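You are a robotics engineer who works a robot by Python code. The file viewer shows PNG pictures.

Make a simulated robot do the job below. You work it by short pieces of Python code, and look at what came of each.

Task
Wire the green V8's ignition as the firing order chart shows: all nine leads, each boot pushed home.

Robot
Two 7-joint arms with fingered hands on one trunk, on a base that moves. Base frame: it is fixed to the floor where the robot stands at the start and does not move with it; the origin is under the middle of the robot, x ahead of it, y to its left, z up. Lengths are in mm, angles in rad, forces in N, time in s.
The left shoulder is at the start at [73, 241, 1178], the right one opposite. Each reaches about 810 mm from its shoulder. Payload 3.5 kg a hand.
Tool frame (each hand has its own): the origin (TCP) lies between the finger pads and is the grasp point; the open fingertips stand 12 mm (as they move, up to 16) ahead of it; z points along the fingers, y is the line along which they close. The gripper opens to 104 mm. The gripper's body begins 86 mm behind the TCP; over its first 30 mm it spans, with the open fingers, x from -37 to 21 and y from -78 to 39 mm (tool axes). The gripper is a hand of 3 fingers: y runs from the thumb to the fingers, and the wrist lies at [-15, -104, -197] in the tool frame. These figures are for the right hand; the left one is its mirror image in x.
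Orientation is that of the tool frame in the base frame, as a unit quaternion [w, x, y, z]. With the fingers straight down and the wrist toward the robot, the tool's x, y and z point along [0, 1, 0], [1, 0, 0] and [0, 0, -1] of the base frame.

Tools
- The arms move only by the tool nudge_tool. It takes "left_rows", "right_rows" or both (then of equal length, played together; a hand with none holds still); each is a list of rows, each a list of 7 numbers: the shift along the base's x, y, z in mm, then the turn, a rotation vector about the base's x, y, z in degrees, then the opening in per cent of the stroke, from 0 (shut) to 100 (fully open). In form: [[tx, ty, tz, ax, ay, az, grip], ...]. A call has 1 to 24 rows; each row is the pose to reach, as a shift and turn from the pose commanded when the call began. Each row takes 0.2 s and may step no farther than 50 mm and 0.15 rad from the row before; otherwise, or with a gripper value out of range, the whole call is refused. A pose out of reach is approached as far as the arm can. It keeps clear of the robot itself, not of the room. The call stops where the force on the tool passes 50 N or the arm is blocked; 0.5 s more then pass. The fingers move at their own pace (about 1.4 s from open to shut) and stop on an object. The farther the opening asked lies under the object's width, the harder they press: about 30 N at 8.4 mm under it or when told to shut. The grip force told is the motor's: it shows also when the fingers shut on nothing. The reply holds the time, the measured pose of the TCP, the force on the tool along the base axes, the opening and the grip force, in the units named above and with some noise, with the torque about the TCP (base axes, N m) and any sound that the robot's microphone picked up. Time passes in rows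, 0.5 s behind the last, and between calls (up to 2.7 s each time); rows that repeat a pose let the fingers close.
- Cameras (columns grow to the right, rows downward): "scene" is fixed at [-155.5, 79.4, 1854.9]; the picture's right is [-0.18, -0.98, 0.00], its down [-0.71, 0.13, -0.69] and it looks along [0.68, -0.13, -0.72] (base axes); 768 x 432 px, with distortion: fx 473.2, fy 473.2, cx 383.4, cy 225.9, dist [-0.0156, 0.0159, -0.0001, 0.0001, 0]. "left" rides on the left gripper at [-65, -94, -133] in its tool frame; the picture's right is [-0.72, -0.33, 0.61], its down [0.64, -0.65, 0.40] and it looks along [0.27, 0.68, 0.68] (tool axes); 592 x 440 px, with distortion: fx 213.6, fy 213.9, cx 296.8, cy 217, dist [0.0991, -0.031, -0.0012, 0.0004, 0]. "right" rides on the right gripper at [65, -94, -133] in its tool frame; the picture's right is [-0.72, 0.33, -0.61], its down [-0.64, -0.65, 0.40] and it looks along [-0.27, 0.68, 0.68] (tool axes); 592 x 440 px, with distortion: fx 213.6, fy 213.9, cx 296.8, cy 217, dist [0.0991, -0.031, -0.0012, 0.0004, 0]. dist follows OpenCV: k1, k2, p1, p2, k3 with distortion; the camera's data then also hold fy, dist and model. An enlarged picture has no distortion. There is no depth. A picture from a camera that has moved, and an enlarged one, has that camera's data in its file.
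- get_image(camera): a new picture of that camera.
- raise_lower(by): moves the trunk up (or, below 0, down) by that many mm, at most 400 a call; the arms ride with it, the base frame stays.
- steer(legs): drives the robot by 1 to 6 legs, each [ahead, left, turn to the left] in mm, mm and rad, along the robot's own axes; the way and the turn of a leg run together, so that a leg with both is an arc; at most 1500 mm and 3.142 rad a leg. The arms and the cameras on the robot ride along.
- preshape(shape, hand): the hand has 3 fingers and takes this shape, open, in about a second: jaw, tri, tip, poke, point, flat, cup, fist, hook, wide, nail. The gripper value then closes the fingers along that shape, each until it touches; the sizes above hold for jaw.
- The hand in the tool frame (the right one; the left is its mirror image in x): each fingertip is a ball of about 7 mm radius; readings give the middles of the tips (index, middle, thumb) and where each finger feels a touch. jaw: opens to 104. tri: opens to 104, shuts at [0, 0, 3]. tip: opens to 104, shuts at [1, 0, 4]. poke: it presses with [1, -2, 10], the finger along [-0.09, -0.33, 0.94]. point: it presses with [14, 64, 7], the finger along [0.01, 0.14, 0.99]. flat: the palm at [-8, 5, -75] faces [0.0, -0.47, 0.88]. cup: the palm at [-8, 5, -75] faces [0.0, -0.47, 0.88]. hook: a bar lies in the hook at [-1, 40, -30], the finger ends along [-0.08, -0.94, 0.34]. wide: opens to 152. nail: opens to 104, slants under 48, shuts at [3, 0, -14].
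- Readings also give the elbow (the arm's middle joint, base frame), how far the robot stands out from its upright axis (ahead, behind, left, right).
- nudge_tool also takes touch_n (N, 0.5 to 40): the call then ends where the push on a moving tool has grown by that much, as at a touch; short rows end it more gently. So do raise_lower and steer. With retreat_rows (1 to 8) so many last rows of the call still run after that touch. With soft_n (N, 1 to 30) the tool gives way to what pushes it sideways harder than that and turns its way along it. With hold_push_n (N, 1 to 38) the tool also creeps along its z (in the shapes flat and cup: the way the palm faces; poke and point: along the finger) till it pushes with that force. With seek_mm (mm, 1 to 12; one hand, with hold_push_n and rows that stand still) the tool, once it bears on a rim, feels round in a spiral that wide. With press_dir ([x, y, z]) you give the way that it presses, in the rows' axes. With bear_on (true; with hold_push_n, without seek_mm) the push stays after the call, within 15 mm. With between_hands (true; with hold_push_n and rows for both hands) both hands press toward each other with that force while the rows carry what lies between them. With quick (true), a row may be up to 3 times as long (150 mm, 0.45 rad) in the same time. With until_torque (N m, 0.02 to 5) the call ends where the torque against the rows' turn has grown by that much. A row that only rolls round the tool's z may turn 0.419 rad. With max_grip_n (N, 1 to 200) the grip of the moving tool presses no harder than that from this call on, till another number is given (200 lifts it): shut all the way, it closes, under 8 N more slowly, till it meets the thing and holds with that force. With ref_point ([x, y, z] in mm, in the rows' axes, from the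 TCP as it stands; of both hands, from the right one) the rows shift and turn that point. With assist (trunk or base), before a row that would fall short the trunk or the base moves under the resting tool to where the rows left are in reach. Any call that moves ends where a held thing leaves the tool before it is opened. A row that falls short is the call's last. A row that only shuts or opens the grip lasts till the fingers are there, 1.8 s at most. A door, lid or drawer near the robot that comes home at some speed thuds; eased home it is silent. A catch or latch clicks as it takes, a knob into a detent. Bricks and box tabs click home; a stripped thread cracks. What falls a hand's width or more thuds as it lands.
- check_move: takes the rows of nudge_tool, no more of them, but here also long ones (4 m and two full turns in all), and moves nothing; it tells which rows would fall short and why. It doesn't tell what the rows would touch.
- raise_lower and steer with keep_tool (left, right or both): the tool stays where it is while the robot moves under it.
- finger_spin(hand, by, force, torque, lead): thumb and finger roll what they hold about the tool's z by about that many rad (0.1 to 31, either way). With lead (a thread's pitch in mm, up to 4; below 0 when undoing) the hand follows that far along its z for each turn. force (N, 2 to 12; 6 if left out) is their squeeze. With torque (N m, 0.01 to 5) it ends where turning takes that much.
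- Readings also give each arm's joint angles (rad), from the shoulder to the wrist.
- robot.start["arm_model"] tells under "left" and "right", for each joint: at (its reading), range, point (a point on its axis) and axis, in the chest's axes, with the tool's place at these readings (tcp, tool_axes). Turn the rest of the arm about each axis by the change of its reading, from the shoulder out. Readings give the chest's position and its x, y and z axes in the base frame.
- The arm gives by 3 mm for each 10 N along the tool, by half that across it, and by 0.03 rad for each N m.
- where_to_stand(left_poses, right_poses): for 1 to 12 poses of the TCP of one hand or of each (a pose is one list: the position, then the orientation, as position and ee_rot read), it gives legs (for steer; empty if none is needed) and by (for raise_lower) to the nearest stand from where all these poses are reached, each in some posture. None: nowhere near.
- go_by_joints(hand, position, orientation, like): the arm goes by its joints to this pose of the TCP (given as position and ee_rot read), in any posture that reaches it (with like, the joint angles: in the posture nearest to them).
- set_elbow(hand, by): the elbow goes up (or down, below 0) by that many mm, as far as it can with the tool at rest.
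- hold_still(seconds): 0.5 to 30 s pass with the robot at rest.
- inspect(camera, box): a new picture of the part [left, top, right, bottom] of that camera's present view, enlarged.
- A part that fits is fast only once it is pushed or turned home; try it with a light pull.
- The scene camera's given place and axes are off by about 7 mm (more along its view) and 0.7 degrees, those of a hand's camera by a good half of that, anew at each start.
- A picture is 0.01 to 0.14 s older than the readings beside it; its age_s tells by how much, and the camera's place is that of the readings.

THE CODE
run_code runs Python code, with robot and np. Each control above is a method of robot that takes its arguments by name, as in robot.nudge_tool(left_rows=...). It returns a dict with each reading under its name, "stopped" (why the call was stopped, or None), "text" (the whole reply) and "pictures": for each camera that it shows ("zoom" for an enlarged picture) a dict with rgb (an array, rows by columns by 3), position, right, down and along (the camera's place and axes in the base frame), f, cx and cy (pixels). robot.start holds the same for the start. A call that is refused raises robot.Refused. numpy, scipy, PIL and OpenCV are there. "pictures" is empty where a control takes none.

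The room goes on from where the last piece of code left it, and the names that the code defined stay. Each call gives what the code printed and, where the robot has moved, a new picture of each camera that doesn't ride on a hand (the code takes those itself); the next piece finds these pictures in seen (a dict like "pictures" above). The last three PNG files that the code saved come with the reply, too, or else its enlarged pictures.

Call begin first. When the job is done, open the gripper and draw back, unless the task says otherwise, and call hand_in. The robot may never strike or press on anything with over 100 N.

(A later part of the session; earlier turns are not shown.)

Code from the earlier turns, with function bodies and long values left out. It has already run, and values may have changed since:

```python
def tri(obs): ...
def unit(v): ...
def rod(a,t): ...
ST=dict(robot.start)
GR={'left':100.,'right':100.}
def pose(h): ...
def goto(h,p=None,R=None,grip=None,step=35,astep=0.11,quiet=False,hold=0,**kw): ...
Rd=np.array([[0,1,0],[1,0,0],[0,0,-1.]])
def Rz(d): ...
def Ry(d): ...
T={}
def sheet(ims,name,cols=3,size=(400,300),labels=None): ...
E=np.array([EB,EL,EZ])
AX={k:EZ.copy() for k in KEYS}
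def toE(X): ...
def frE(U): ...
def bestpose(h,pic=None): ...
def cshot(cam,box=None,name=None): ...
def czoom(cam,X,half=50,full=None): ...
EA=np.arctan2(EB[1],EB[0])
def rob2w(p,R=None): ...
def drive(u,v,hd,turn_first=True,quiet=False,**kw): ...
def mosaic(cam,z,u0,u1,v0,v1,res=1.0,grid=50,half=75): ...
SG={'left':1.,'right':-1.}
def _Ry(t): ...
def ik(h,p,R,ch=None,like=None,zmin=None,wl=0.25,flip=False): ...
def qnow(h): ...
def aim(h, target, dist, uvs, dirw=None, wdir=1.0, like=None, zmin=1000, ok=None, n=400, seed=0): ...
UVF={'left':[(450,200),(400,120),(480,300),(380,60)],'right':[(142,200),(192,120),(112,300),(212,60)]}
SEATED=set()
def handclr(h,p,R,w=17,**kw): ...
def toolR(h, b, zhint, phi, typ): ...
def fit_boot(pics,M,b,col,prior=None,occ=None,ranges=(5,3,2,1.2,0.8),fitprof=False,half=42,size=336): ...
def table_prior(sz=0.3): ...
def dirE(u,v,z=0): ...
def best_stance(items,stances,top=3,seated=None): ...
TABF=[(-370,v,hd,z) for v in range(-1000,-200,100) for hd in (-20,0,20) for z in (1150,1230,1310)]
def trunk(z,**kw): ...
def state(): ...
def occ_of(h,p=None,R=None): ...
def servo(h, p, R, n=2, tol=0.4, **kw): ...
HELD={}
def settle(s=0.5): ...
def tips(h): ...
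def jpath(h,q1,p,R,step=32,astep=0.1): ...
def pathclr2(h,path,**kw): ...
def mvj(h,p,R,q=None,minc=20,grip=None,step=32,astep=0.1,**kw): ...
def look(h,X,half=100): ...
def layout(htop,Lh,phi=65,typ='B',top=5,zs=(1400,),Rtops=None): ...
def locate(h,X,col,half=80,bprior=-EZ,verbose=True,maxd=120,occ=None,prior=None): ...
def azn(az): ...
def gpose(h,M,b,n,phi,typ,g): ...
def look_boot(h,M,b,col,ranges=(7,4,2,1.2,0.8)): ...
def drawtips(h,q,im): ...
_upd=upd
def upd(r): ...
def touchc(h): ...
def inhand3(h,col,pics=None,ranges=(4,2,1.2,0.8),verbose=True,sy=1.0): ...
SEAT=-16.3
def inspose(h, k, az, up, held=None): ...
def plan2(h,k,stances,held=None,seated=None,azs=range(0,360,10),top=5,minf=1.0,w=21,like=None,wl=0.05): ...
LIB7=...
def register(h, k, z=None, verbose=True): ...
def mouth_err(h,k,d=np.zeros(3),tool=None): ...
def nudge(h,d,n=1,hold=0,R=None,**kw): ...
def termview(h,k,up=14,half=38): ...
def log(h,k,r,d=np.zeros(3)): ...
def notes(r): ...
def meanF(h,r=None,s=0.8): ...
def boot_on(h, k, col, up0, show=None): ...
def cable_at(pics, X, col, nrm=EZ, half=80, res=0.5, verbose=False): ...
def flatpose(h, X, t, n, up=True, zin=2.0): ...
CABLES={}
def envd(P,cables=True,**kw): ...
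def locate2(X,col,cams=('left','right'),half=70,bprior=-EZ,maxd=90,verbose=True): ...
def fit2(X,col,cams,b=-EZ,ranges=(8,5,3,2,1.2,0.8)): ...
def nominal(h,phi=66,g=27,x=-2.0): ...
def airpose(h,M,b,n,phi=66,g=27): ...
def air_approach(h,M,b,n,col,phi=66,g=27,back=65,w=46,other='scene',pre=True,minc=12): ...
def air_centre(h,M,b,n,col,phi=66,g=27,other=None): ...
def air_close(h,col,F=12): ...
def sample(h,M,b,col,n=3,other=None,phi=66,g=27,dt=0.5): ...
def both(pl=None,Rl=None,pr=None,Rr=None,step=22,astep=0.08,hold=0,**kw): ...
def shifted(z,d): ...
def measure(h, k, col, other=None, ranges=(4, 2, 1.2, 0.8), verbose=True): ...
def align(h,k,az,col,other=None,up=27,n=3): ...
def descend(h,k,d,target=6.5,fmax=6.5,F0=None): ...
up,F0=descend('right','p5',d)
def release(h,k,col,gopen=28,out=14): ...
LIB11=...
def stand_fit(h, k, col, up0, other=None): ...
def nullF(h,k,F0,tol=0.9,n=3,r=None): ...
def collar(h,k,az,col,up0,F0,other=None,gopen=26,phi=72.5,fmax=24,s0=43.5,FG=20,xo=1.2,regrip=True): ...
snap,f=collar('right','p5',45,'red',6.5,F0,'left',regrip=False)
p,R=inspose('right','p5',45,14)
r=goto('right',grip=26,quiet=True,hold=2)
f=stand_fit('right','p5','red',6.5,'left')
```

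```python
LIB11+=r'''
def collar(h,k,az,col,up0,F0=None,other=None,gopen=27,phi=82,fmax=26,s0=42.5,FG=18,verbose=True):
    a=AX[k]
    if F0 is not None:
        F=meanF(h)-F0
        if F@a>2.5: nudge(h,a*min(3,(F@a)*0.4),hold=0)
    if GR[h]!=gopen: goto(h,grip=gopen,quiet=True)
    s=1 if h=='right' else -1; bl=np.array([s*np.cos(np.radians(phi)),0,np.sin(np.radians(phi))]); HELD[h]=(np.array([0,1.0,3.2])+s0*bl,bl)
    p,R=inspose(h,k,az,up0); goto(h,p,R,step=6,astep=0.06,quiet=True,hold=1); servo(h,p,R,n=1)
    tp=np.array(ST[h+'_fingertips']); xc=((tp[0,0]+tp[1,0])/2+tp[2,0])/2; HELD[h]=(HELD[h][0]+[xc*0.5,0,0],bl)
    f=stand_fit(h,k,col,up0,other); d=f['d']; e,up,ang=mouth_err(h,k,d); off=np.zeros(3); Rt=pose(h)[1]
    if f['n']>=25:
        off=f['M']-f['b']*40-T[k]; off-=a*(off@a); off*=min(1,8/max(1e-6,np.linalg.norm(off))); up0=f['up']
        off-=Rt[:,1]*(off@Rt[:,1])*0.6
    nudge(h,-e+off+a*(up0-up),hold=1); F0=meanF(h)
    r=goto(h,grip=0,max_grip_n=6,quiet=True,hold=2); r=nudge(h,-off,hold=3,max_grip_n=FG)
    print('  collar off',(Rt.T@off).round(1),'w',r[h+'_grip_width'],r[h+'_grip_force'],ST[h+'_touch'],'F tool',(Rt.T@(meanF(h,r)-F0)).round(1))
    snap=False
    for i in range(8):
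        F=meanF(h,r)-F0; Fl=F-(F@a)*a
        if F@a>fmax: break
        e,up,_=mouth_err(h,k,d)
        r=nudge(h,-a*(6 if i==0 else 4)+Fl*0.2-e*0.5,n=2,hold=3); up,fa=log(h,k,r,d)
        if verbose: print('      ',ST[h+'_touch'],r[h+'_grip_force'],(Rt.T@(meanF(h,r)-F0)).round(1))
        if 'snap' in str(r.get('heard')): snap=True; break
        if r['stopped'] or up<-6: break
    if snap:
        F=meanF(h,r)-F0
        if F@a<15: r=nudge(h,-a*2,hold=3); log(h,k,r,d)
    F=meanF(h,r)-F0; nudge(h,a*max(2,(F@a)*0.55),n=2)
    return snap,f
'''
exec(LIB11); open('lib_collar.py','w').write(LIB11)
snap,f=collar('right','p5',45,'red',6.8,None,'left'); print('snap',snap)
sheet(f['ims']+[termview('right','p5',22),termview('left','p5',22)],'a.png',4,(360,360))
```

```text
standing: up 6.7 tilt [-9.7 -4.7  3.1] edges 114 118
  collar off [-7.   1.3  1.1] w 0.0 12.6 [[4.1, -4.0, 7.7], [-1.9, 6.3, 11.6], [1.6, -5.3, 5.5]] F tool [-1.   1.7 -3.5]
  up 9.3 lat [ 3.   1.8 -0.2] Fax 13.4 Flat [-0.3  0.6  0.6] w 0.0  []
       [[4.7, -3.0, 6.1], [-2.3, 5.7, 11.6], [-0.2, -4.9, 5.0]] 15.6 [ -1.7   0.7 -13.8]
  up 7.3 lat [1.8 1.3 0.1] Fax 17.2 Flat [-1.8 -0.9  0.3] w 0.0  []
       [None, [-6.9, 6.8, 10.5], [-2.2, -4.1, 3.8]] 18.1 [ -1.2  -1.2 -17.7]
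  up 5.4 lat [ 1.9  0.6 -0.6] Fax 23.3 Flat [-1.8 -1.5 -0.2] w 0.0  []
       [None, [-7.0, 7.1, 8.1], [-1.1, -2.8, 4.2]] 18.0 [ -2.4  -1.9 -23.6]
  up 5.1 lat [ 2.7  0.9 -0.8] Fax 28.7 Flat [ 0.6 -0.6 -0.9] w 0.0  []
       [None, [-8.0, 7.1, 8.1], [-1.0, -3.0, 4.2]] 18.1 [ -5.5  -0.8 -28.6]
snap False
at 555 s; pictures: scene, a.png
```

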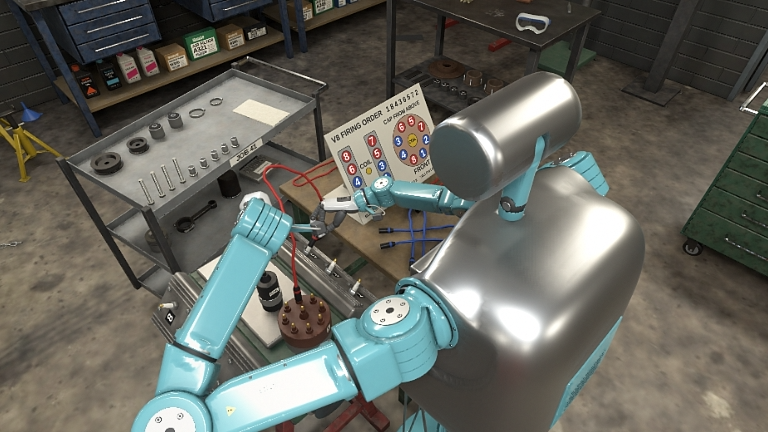

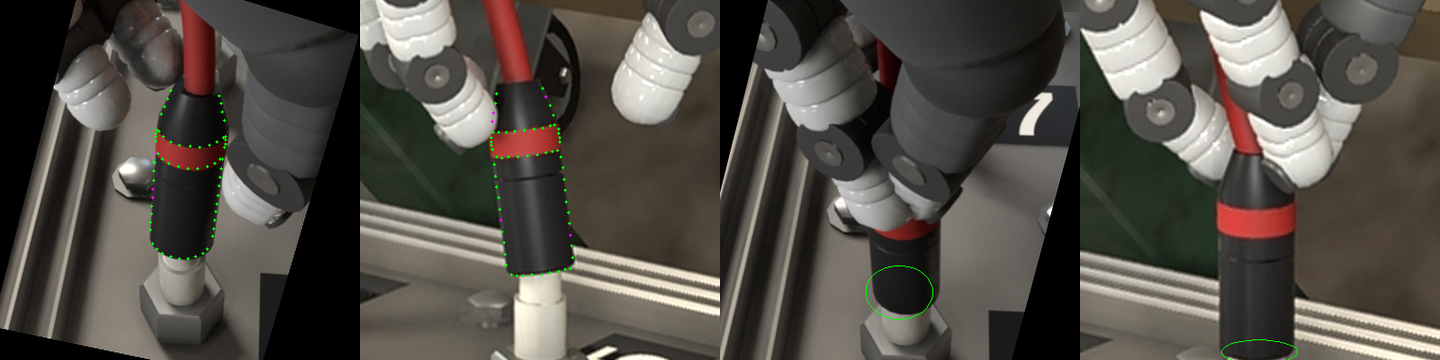

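```python
HEARD=[]
def upd(r):
    if 'time_s' in r:
        for h in ('left','right'): ST[h+'_touch']=None
    if r.get('heard'): HEARD.append((r.get('time_s'),r['heard'])); print('  HEARD',r['heard'])
    return _upd(r)
goto('right',grip=27,quiet=True)
f=stand_fit('right','p5','red',1,'left')
sheet(f['ims']+[termview('left','p5',8)],'a.png',3,(360,360))
```

```text
standing: up 0.3 tilt [ 2.7  0.5 -1. ] edges 104 113
at 556 s; pictures: scene, a.png
```

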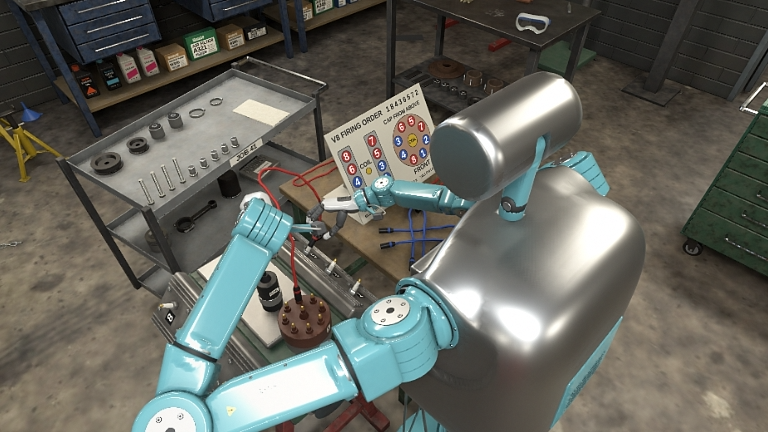

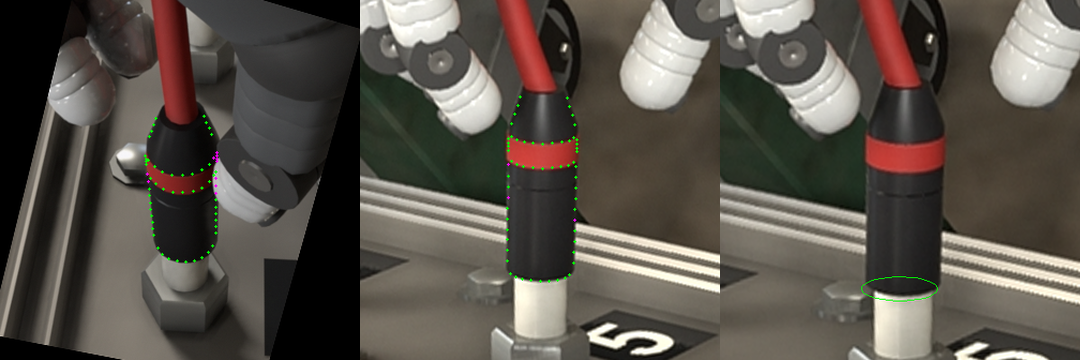

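```python
def pulltest(h,k,az,col,other=None,Fp=5.5,phi=78):
    a=AX[k]; s=1 if h=='right' else -1; bl=np.array([s*np.cos(np.radians(phi)),0,np.sin(np.radians(phi))]); HELD[h]=(np.array([0,1.0,3.2])+27*bl,bl)
    p,R=inspose(h,k,az,0.7); goto(h,p,R,step=6,astep=0.06,quiet=True,hold=1); servo(h,p,R); F0=meanF(h)
    r=goto(h,grip=0,max_grip_n=6,quiet=True,hold=2); r=nudge(h,[0,0,0],hold=3,max_grip_n=13); print(ST[h+'_touch'])
    for i in range(6):
        F=meanF(h,r)-F0
        if -F@a>Fp: break
        r=nudge(h,a*1.5+(F-(F@a)*a)*0.3,hold=3); log(h,k,r)
    f=stand_fit(h,k,col,1,other); nudge(h,-a*3,hold=0); goto(h,grip=27,quiet=True); return f
f=pulltest('right','p5',45,'red','left')
sheet(f['ims'],'a.png',2,(300,300))
```

```text
[[6.4, 4.6, 5.1], [-4.4, 5.7, 3.1], [-0.2, -9.3, 3.2]]
  up 1.5 lat [0.6 0.6 0.2] Fax -1.4 Flat [0.7 1.6 0.9] w 6.3  []
  up 1.8 lat [0.7 0.6 0.1] Fax -3.4 Flat [1.4 1.8 0.7] w 5.5  []
  up 2.0 lat [0.5 0.4 0.1] Fax -5.5 Flat [1.7 1.5 0.3] w 5.9  []
  up 2.5 lat [0.1 0.6 0.4] Fax -7.7 Flat [1.2 1.  0.2] w 5.8  []
  standing: up 0.9 tilt [ 3.2 -0.4 -1.9] edges 78 86
at 568 s; pictures: scene, a.png
```

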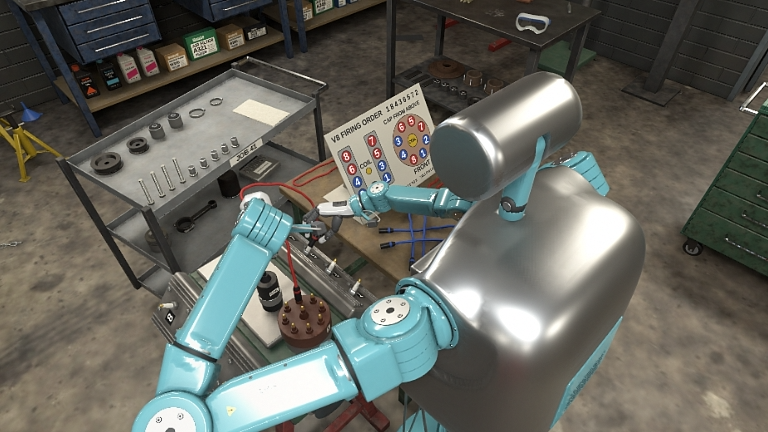

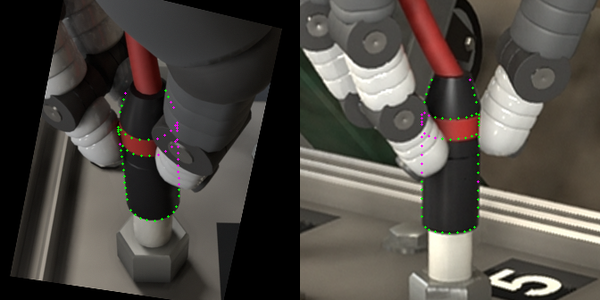

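```python
SEATED.add('p5')
a=AX['p5']; pt,Rt=pose('right'); nl=unit(Rt[:,2]-a*(Rt[:,2]@a)); print(E@nl)
goto('right',pt-nl*35+a*8,quiet=True,step=12,grip=34); goto('right',pt-nl*90+a*30+[0,0,50],quiet=True,step=20)
mvj('right',frE([20,-420,1100]),Rz(np.degrees(EA))@Ry(-10)@Rd)
mvj('left',frE([20,150,1200]),Rz(np.degrees(EA)-20)@Ry(-15)@Rd); settle(2)
open('notes.txt','w').write('lead5 done (c5,p5). helpers in lib_*.py; use tri for insertion, collar() to push home\n')
sheet([look('scene',frE([200,-100,920]),100),cshot('left')['rgb']],'a.png',2,(640,440))
```

```text
[ 0.718 -0.492 -0.492]
Traceback (most recent call last):
  File "code102", line 5, in <module>
    mvj('right',frE([20,-420,1100]),Rz(np.degrees(EA))@Ry(-10)@Rd)
    ~~~^^^^^^^^^^^^^^^^^^^^^^^^^^^^^^^^^^^^^^^^^^^^^^^^^^^^^^^^^^^
TypeError: 'NoneType' object is not subscriptable
at 571 s; pictures: scene
```

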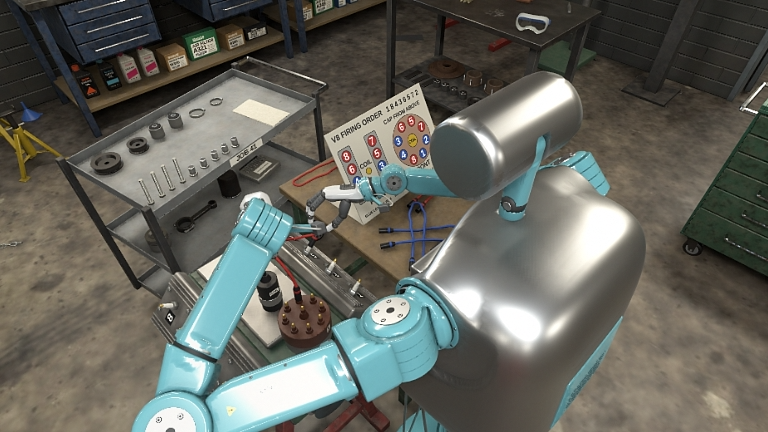

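```python
def ready(h,dz=-170,x=470,y=230,grip=None,**kw):
    p,R=rob2w([x,SG[h]*y,ST['chest position'][2]+dz],Rz(-SG[h]*25)@Ry(-15)@Rd); return mvj(h,p,R,grip=grip,**kw)
ready('right',dz=-120,x=440); ready('left',dz=-80,y=330); settle(2)
sheet([look('scene',frE([200,-100,920]),100),cshot('left')['rgb']],'a.png',2,(640,440)); state()
```

```text
t 576 stance [-376. -204.   -0.] chest z 1271.2
  L E [  96.1  123.4 1190.2] F [0.1, 0.1, 0.4] w 75.3 gf 0.1 q [ 1.12  1.47 -0.7   2.09  1.52 -1.    0.22]
  R E [  62.3 -438.5 1151.7] F [-0.7, 0.2, 0.6] w 35.3 gf 0.0 q [ 0.98  1.24 -0.62  2.39  1.12 -1.17  0.64]
at 576 s; pictures: scene, a.png
```

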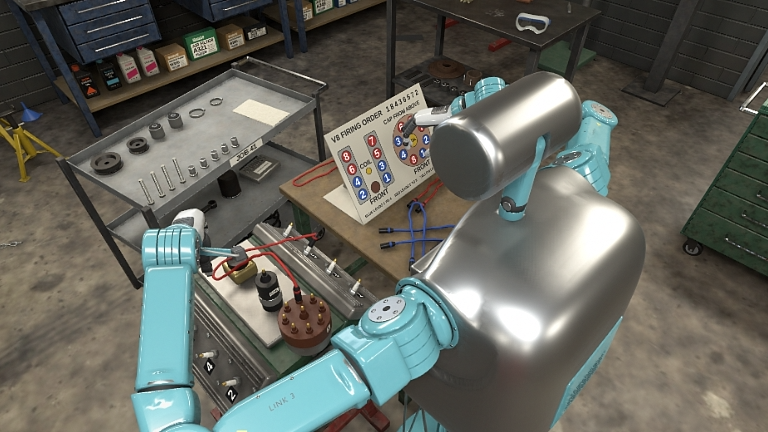

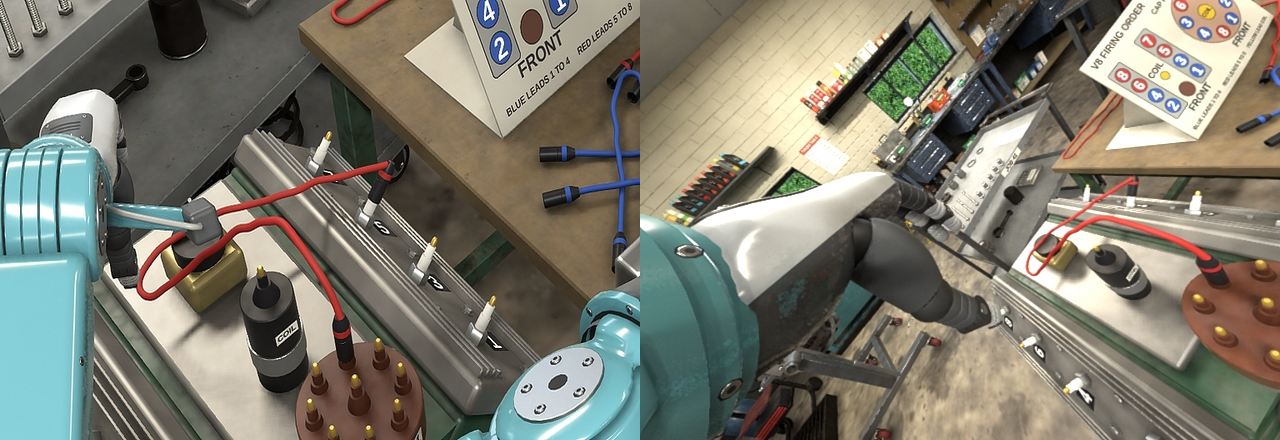

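```python
CABLES['5']=frE([[40,-16,997],[80,-20,1020],[140,-10,1000],[220,60,930],[270,60,925],[245,-228,868]])
ready('left',dz=-60)
drive(-380,-520,0); trunk(1330)
p,R=rob2w([470,60,1150],Rz(-25)@Ry(-5)@Rd); ready('right',y=380,dz=-100); mvj('left',p,R); settle()
mosaic('left',807,-90,280,-1030,-320,0.6).save('a.png')
```

```text
stance [-377.346 -515.111   -0.57 ] stop None t 580.1 []
at 585 s; pictures: scene, a.png
```

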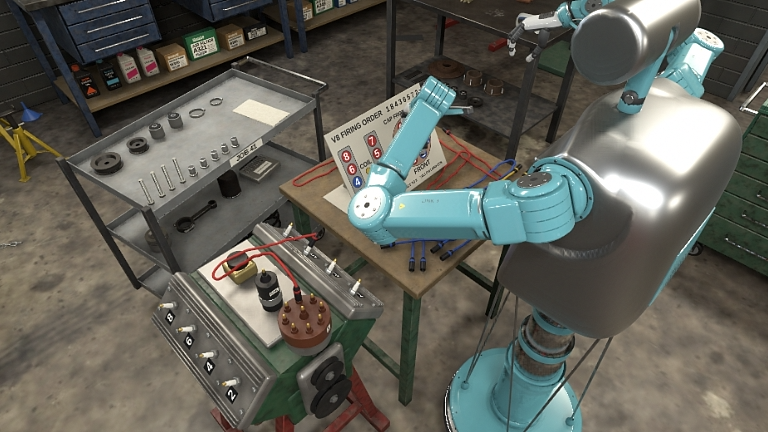

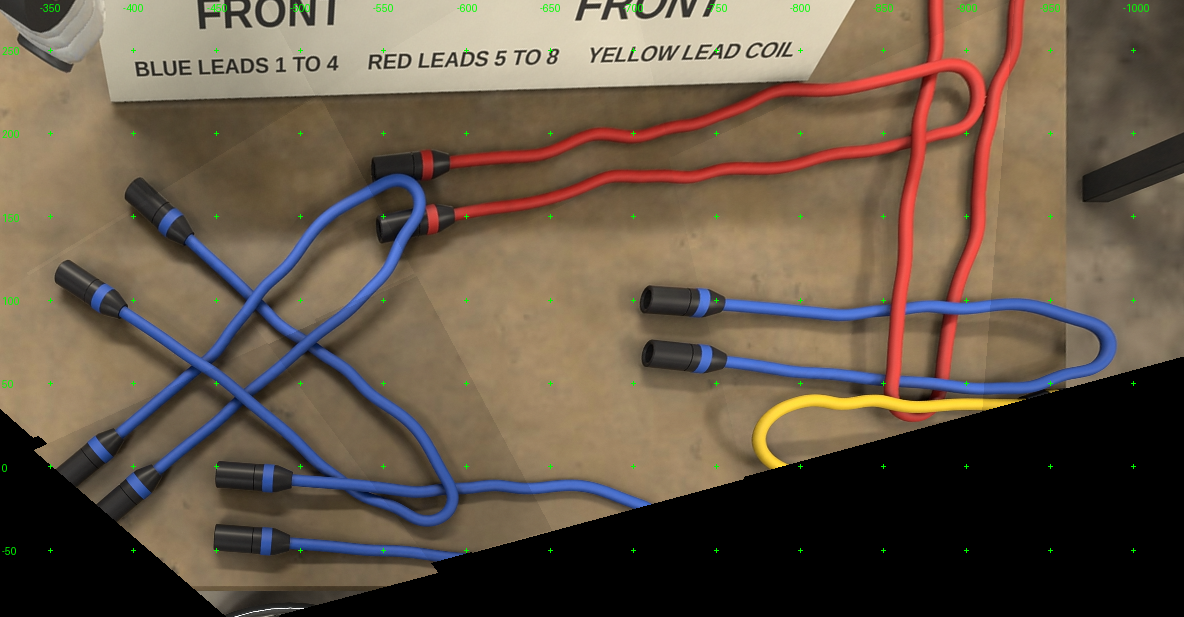

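```python
ready('left',dz=-100,y=330)
upd(robot.preshape(shape='tip',hand='right')); GR['right']=100
def Rdown(yaz): return Rz(np.degrees(EA)+yaz)@Rd
R=Rdown(-30); p=frE([135,-535,816]); print(ik('right',p,R,like=qnow('right')),handclr('right',p,R,17),handclr('right',frE([130,-480,816]),R,17))
```

```text
{'q': array([ 0.772, -0.153, -1.188,  0.759, -0.04 , -1.234,  1.625]), 'score': np.float64(-0.205691806087687), 'marg': np.float64(0.24795877687901094), 'clr': np.float64(42.857122155015276), 'elbow': array([ 751.031, -512.98 , 1117.226]), 'wrist': array([ 793.67 , -256.574, 1013.322])} (np.float64(4.3), np.float64(85.0)) (np.float64(4.3), np.float64(85.0))
at 589 s; pictures: scene
```

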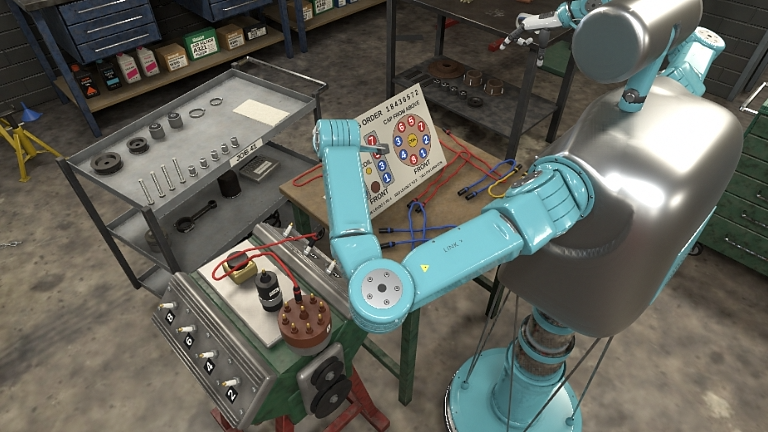

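```python
M0,b0=frE([179,-544,808.5]),dirE(-0.08,1)
def tippose(h,M,b,g=15,flip=False,lean=0,phi=0):
    bh=unit([b[0],b[1],0]); R=toolR(h,bh,rod(bh,np.radians(lean))@[0,0,-1.],phi,'B' if flip else 'A'); return M-b*g-R@[0,0,3.5],R
pp,Rp=tippose('right',M0,b0)
R=Rdown(-15)
print(best_stance([('right',p,R),('right',frE([130,-480,816]),R),('right',pp,Rp),('right',pp+[0,0,100],Rp)],TABF,4), handclr('right',pp,Rp,30))
```

```text
[(0.82, (-370, -400, 20, 1310), [[0.3, 0.7, -0.7, 1.8, -0.0, -1.3, 1.4], [0.6, 0.7, -1.2, 1.7, 0.1, -1.4, 1.7], [0.2, 0.7, -0.5, 1.6, 0.2, -1.0, 0.9], [0.2, 0.7, -0.3, 1.9, 0.3, -1.3, 0.7]]), (0.82, (-370, -300, 0, 1230), [[0.6, 0.7, -0.9, 1.8, 0.2, -1.3, 1.2], [0.8, 0.6, -1.2, 1.8, 0.2, -1.4, 1.4], [0.7, 0.7, -0.8, 1.6, 0.5, -1.0, 0.6], [0.7, 0.7, -0.6, 1.8, 0.6, -1.3, 0.5]]), (0.82, (-370, -300, 0, 1310), [[0.7, 0.6, -1.2, 1.5, 0.2, -1.1, 1.3], [0.7, 0.5, -1.1, 1.5, 0.1, -1.2, 1.3], [0.8, 0.7, -1.2, 1.3, 0.5, -0.7, 0.8], [0.7, 0.7, -0.8, 1.6, 0.6, -1.0, 0.6]]), (0.82, (-370, -300, 20, 1230), [[-0.1, 0.7, -0.1, 2.1, 0.1, -1.4, 1.1], [0.0, 0.7, -0.3, 2.1, 0.0, -1.5, 1.1], [-0.1, 0.7, 0.1, 1.9, 0.4, -1.1, 0.4], [0.0, 0.7, 0.3, 2.1, 0.6, -1.4, 0.4]])] (np.float64(0.2999999999999998), np.float64(52.9608248410554))
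at 589 s; pictures: none, as the robot has not moved
```

```python
drive(-372,-380,12); trunk(1280)
mvj('right',p+[0,0,150],R,grip=4); goto('right',p+[0,0,25],R,quiet=True,hold=1); servo('right',p+[0,0,25],R,n=1)
i1=look('right',p,60)
r=nudge('right',[0,0,-26],n=8,touch_n=3); print(notes(r),bestpose('right')[0][2])
r=nudge('right',np.array([-3,55,0.5])@E,n=6,touch_n=6); print(notes(r))
nudge('right',np.array([0,-8,60.])@E,n=3)
goto('right',pp+[0,0,70],Rp,quiet=True,grip=30,hold=2)
z=czoom('right',M0-b0*22,50); f=fit_boot([z],M0,b0,'red',prior=table_prior(1.0),occ=occ_of('right')); print(toE(f['M']),E@f['b'],f['n'],f['N'])
sheet([i1,cshot('right')['rgb'],f['ims'][0]],'a.png',3,(480,380))
```

```text
stance [-372.729 -378.639   11.864] stop None t 591.7 []
[] 814.4056202478208
[]
[ 178.257 -543.893  807.465] [-0.086  0.996 -0.028] 54 54
at 605 s; pictures: scene, a.png
```

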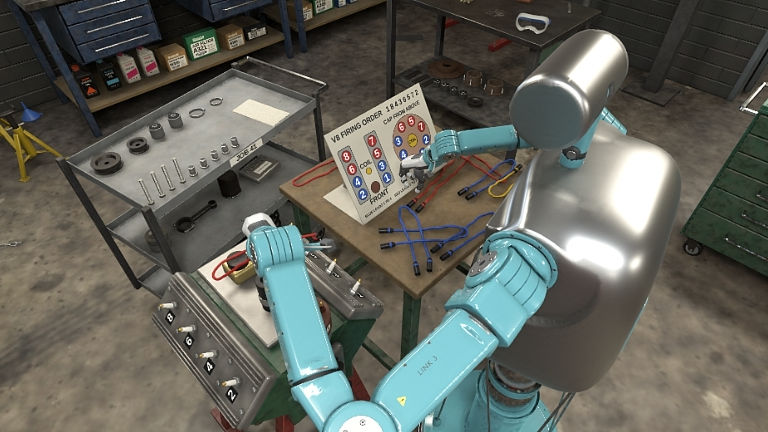

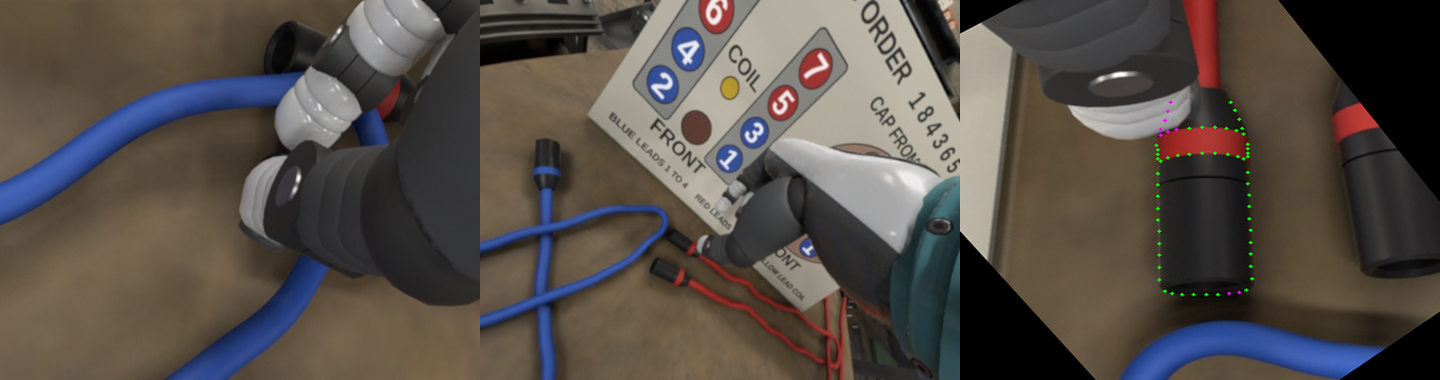

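```python
LIB12=r'''
def table_pick(h,M,b,col,g=15,gopen=22,flip=False,lean=0,phi=0,ztouch=812.3,F=12,air=False):
    p,R=tippose(h,M,b,g,flip,lean,phi); zt=p[2]; p[2]=max(zt,ztouch)+16
    goto(h,p,R,quiet=True,hold=1,grip=gopen,step=20); servo(h,p,R,n=2)
    r=nudge(h,[0,0,-(16 if air else 19)],n=9,touch_n=2.5); pt,Rt=bestpose(h); print('  down at z %.1f'%pt[2],'lat',(pt-p)[:2].round(1),'touch' if r['stopped'] else 'no touch',ST[h+'_touch'])
    if r['stopped']: nudge(h,[0,0,-0.6])
    HELD[h]=(Rt.T@(M-pt),Rt.T@b)
    r=goto(h,grip=0,max_grip_n=6,quiet=True,hold=3); r=nudge(h,[0,0,0],hold=2,max_grip_n=F); print('  w',r[h+'_grip_width'],r[h+'_grip_force'],ST[h+'_touch'])
    r=nudge(h,[0,0,25],n=4,hold=1); print('  lifted w',r[h+'_grip_width'],r[h+'_grip_force'],ST[h+'_touch'],notes(r))
    return r[h+'_grip_width']>6
'''
exec(LIB12); open('lib_pick.py','w').write(LIB12)
ok=table_pick('right',f['M']+[0,0,1],f['b'],'red'); print(ok)
f=inhand3('right','red',ranges=(7,4,2,1.2,0.8))
sheet([cshot('right')['rgb'],f['ims'][0]],'a.png',2,(480,380))
```

```text
down at z 813.1 lat [0.6 1.2] touch None
  w 11.0 12.1 [[2.0, 7.2, 3.6], None, [0.9, -8.6, 4.4]]
  lifted w 11.1 11.7 [[1.6, 7.9, 2.9], None, [1.0, -8.1, 3.2]] []
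True
  right mouth [15.5 -1.   3.2] axis [ 0.994 -0.064 -0.094] held at s=14.2 c [ 1.4 -0.1  4.5] edges 23 24 moved 1.7 mm 7.8 deg
at 613 s; pictures: scene, a.png
```

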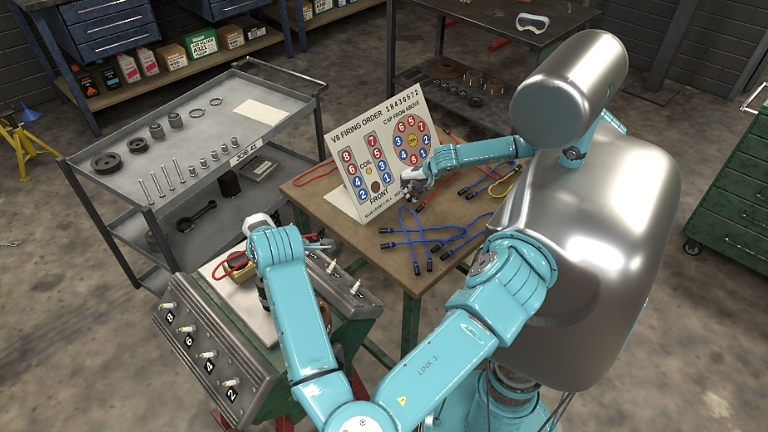

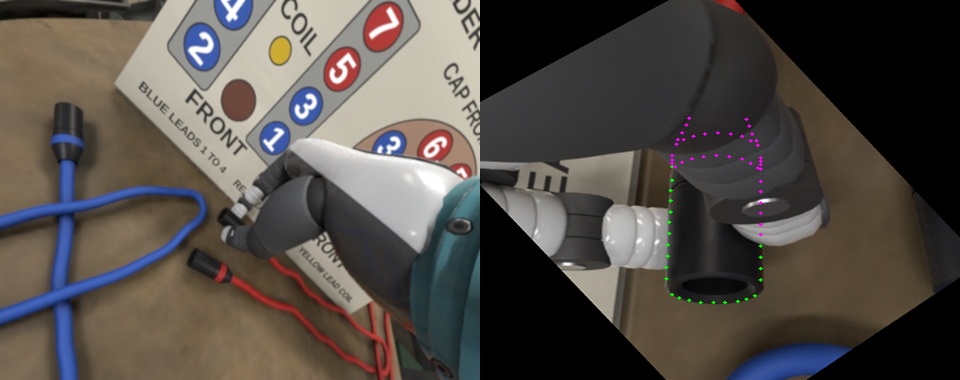

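```python
R=Rdown(5)
for U in ([172,-600,900],[175,-700,1020]): goto('right',frE(U),R,step=18,quiet=True)
drive(-372,-520,5,keep_tool='right')
tg=frE([190,-860,810])
bst=aim('left',tg,560,UVF['left'],dirE(0.45,-0.7,-0.55),ok=lambda p,R:min(handclr('left',p,R,75))>60 and toE(p)[1]>-520,n=600); print(bst[0],toE(bst[1]))
mvj('left',bst[1],bst[2],bst[3]['q'])
R=Rdown(15)@np.eye(3); R=Rz(np.degrees(EA)+10)@Ry(-15)@Rd
for U in ([180,-800,1100],[190,-890,1170]): goto('right',frE(U),R,step=18,quiet=True)
i1=look('left',tg+[0,0,40],90); tips('right')
goto('right',frE([185,-900,1260]),R,step=15,quiet=True); i2=look('left',tg+[0,0,40],90); tips('right'); state()
sheet([i1,i2],'a.png',2,(592,440))
```

```text
stance [-373.601 -524.246    5.217] stop None t 621.5 [('right_touch', [[1.5, 6.5, 3.7], None, [0.6, -8.6, 4.3]])]
0.22901704970443712 [  37.36  -473.047  957.751]
  tips [[1.2, 8.6, 2.6], [-8.4, -2.2, -57.3], [0.4, -10.4, 2.8]] w 8.1 gf 11.7 F [-0.4, 0.6, -0.6] z 1171.0
  tips [[1.5, 10.3, 4.2], [-8.4, -2.2, -57.3], [0.4, -10.4, 2.8]] w 8.2 gf 12.4 F [-0.5, -0.5, -1.1] z 1258.9
t 631 stance [-374. -524.    5.] chest z 1282.5
  L E [  38.4 -473.1  959.3] F [0.7, 0.2, -0.2] w 75.3 gf 0.0 q [ 0.66  0.46 -0.9   2.03  0.64 -1.28  0.73]
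  R E [ 185.3 -897.9 1258.9] F [-0.5, -0.5, -1.1] w 8.2 gf 12.4 q [ 1.18  1.21 -0.47  1.77  1.23 -1.38  0.29]
at 631 s; pictures: scene, a.png
```

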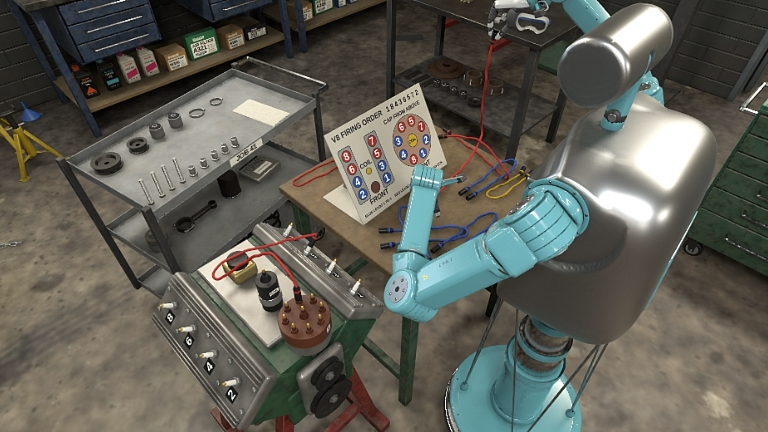

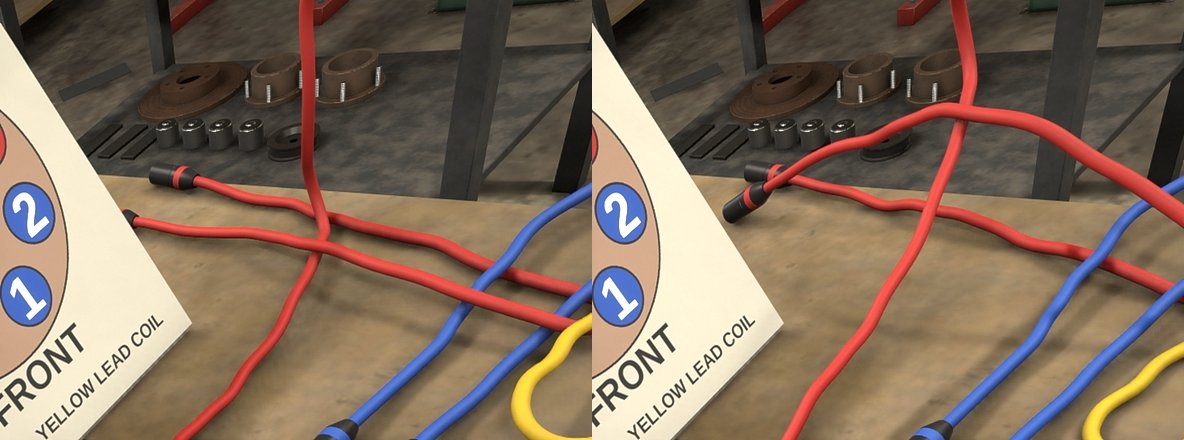

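```python
r=upd(robot.raise_lower(by=70,keep_tool='left')); i1=look('left',tg+[0,0,60],100)
r=upd(robot.raise_lower(by=70,keep_tool='left')); i2=look('left',tg+[0,0,60],100); tips('right'); state()
sheet([i1,i2],'a.png',2,(592,440))
```

```text
tips [[1.5, 10.3, 4.2], [-8.4, -2.2, -57.3], [1.0, -11.0, 2.9]] w 8.4 gf 12.5 F [0.2, -0.5, -2.3] z 1398.7
t 635 stance [-374. -524.    5.] chest z 1419.4
  L E [  38.7 -472.1  958.7] F [0.6, -0.4, 0.0] w 75.3 gf 0.1 q [ 0.5   0.41 -1.    1.61  0.57 -0.86  0.57]
  R E [ 186.3 -898.3 1398.7] F [0.2, -0.5, -2.3] w 8.4 gf 12.5 q [ 1.07  1.03 -0.29  1.69  1.09 -1.51  0.19]
at 636 s; pictures: scene, a.png
```

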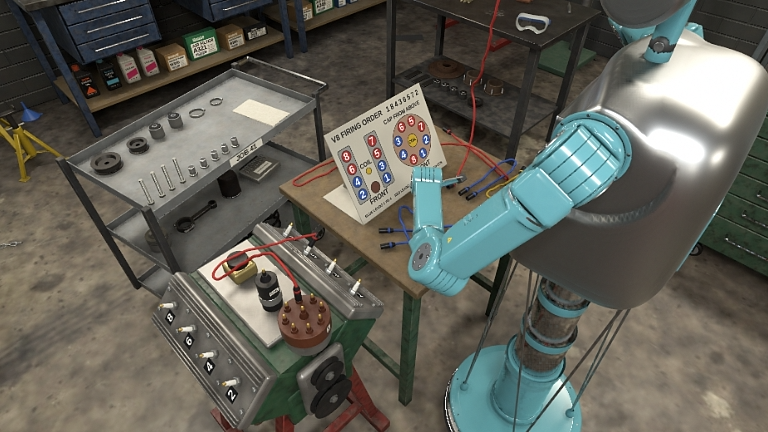

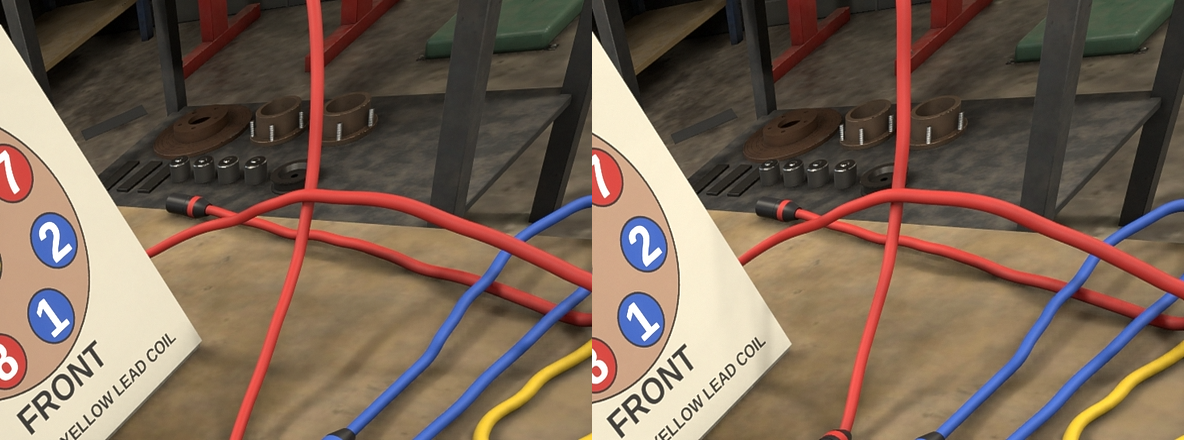

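```python
r=upd(robot.raise_lower(by=50,keep_tool='left')); goto('right',pose('right')[0]+[0,0,50],step=12,quiet=True); i1=look('left',tg+[0,0,60],100)
goto('right',pose('right')[0]+[0,0,70],step=12,quiet=True); i2=look('left',tg+[0,0,60],100); tips('right'); state()
sheet([i1,i2],'a.png',2,(592,440))
```

```text
tips [[1.1, 10.6, 3.9], [-8.4, -2.2, -57.3], [0.8, -12.0, 3.2]] w 7.5 gf 12.1 F [-0.7, 0.7, -1.4] z 1568.6
t 641 stance [-374. -524.    5.] chest z 1471.2
  L E [  37.9 -472.1  959.6] F [-0.1, 0.2, 0.1] w 75.3 gf 0.0 q [ 0.48  0.36 -1.04  1.41  0.59 -0.7   0.5 ]
  R E [ 185.9 -898.7 1568.6] F [-0.7, 0.7, -1.4] w 7.5 gf 12.1 q [ 1.55  0.84 -0.4   1.38  0.99 -1.77  0.07]
at 641 s; pictures: scene, a.png
```

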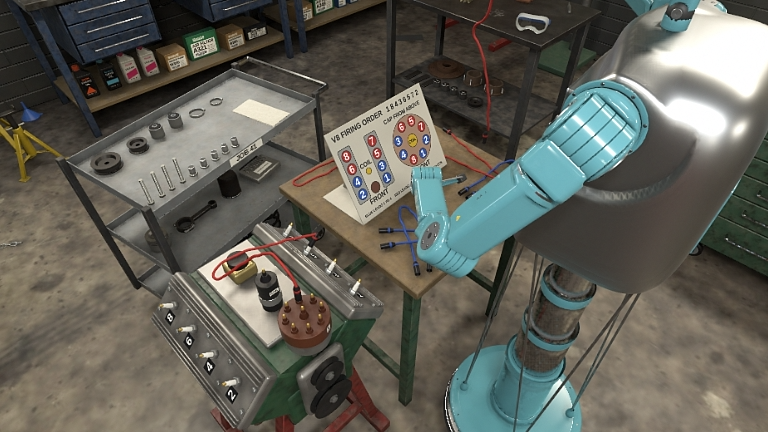

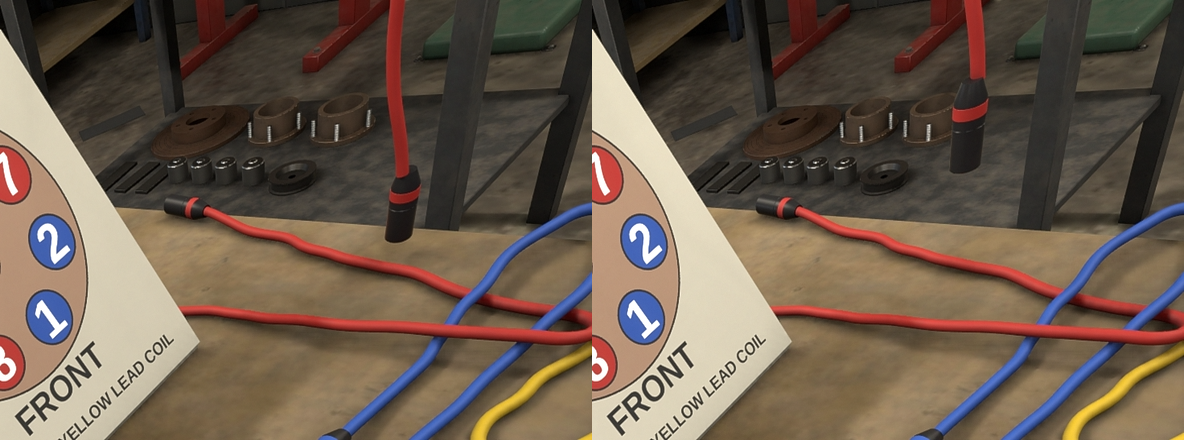

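```python
def nominal(h,phi=68,g=29,x=0.0):
    s=1 if h=='right' else -1; bl=np.array([s*np.cos(np.radians(phi)),0,np.sin(np.radians(phi))]); return np.array([-s*x,0,3.2])+g*bl,bl
def inspose_up(h,k,az,held): return inspose(h,k,az,5,held)
LIB7b=LIB7[LIB7.index('def plan2'):LIB7.index('def register')].replace("p,R=inspose(h,k,az,0,held)","p,R=inspose(h,k,az,5,held)")
exec(LIB7b)
FR2=[(-375,v,hd,z) for v in (-300,-200,-100,0,100) for hd in (-15,0,15) for z in (1330,1400)]
for o in plan2('left','c7',FR2,held=nominal('left'),top=8,w=25): print(o)
ready('left',dz=-330,x=430,y=260,grip=50)
p,R=rob2w([410,-40,1665],Rz(45)@Ry(-15)@Rd); mvj('right',p,R,step=20); tips('right')
upd(robot.preshape(shape='tri',hand='left')); GR['left']=100; goto('left',grip=46,quiet=True)
X=pose('right')[0]-[0,0,660]; f=locate('left',X,'red',occ=occ_of('left')); sheet([cshot('left')['rgb'],f['ims'][0]],'a.png',2,(480,380))
```

```text
(1.27, 280, (-375, -300, 0, 1400), 10.7, 59, 137, [-0.0, 0.7, -0.2, 1.9, 1.1, -1.1, -1.3])
(1.27, 290, (-375, -300, 0, 1400), 11.7, 59, 141, [-0.1, 0.7, -0.2, 2.0, 0.9, -1.0, -1.0])
(1.27, 300, (-375, -300, 0, 1400), 12.6, 58, 144, [-0.1, 0.7, -0.2, 2.0, 0.8, -1.0, -0.8])
(1.27, 310, (-375, -300, 15, 1330), 14.3, 57, 147, [0.5, 0.7, -0.7, 2.1, 0.7, -1.1, -0.3])
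(1.27, 320, (-375, -300, 15, 1400), 12.7, 55, 150, [0.6, 0.7, -1.0, 1.9, 0.4, -0.9, 0.0])
(1.27, 330, (-375, -300, 15, 1400), 8.9, 53, 152, [0.6, 0.7, -1.1, 1.9, 0.3, -1.0, 0.3])
(1.23, 270, (-375, -300, -15, 1400), 7.1, 58, 134, [-0.5, 0.7, 0.3, 2.0, 1.3, -1.1, -1.5])
(1.19, 160, (-375, -100, -15, 1330), 10.9, 36, 106, [1.4, 0.7, -1.7, 1.5, 2.1, -1.6, -2.6])
  tips [[2.1, 9.1, 4.1], [-8.4, -2.2, -57.3], [1.8, -11.9, 2.7]] w 8.7 gf 12.6 F [1.0, 1.4, -0.6] z 1665.0
boot at E [  14.5 -528.5  987.6] axis E [-0.066  0.116 -0.991] edges 46 57
at 655 s; pictures: scene, a.png
```

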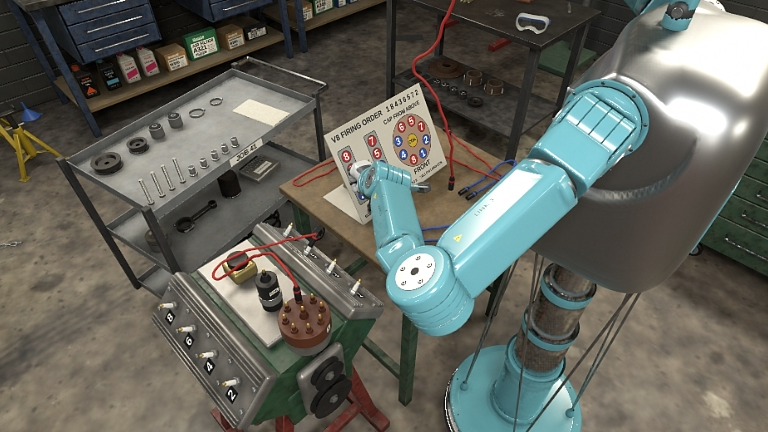

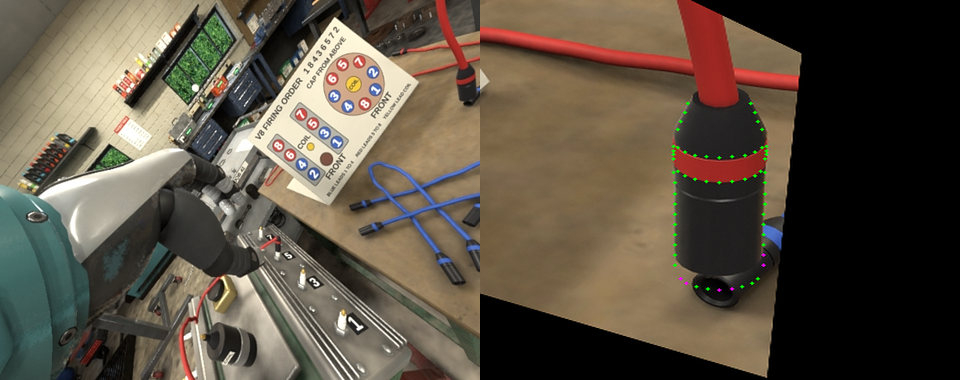

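```python
X,e=tri([(cshot('left'),(573,87)),(cshot('scene'),(451,181))]); print(toE(X),e)
f=fit2(X,'red',('left','scene')); M,b=f['M'],f['b']; ims=f['ims']; assert f['n']>70
n=azn(15); p,R=airpose('left',M,b,n,68,29); print(ik('left',p,R,like=qnow('left')))
CABLES['hang']=np.array([M,M+[0,0,680]])
pre=p-n*70; print(pathclr2('left',jpath('left',ik('left',pre,R,like=qnow('left'))['q'],pre,R)))
f=air_approach('left',M,b,n,'red',68,29,back=70,other=None); del CABLES['hang']
sheet(ims+f['ims'],'a.png',3,(336,336))
```

```text
[  12.283 -523.502 1026.897] [1.955 1.955]
boot at E [  19.2 -537.5  983.9] axis E [ 0.002 -0.002 -1.   ] edges 111 118
{'q': array([ 0.582,  0.283, -1.254,  1.638,  0.399, -0.86 , -0.249]), 'score': np.float64(0.20218864960717725), 'marg': np.float64(0.6848127591193555), 'clr': np.float64(51.81586450514341), 'elbow': array([ 431.896, -156.199, 1227.443]), 'wrist': array([ 682.695, -278.297, 1203.991])}
(np.float64(6.733682465710982), np.float64(420.5231560218078))
Traceback (most recent call last):
  File "code113", line 7, in <module>
    f=air_approach('left',M,b,n,'red',68,29,back=70,other=None); del CABLES['hang']
RuntimeError: jpath clearance left: env 7.7 other hand 420.6
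at 655 s; pictures: 1307_zoom.png, 1309_zoom.png
```

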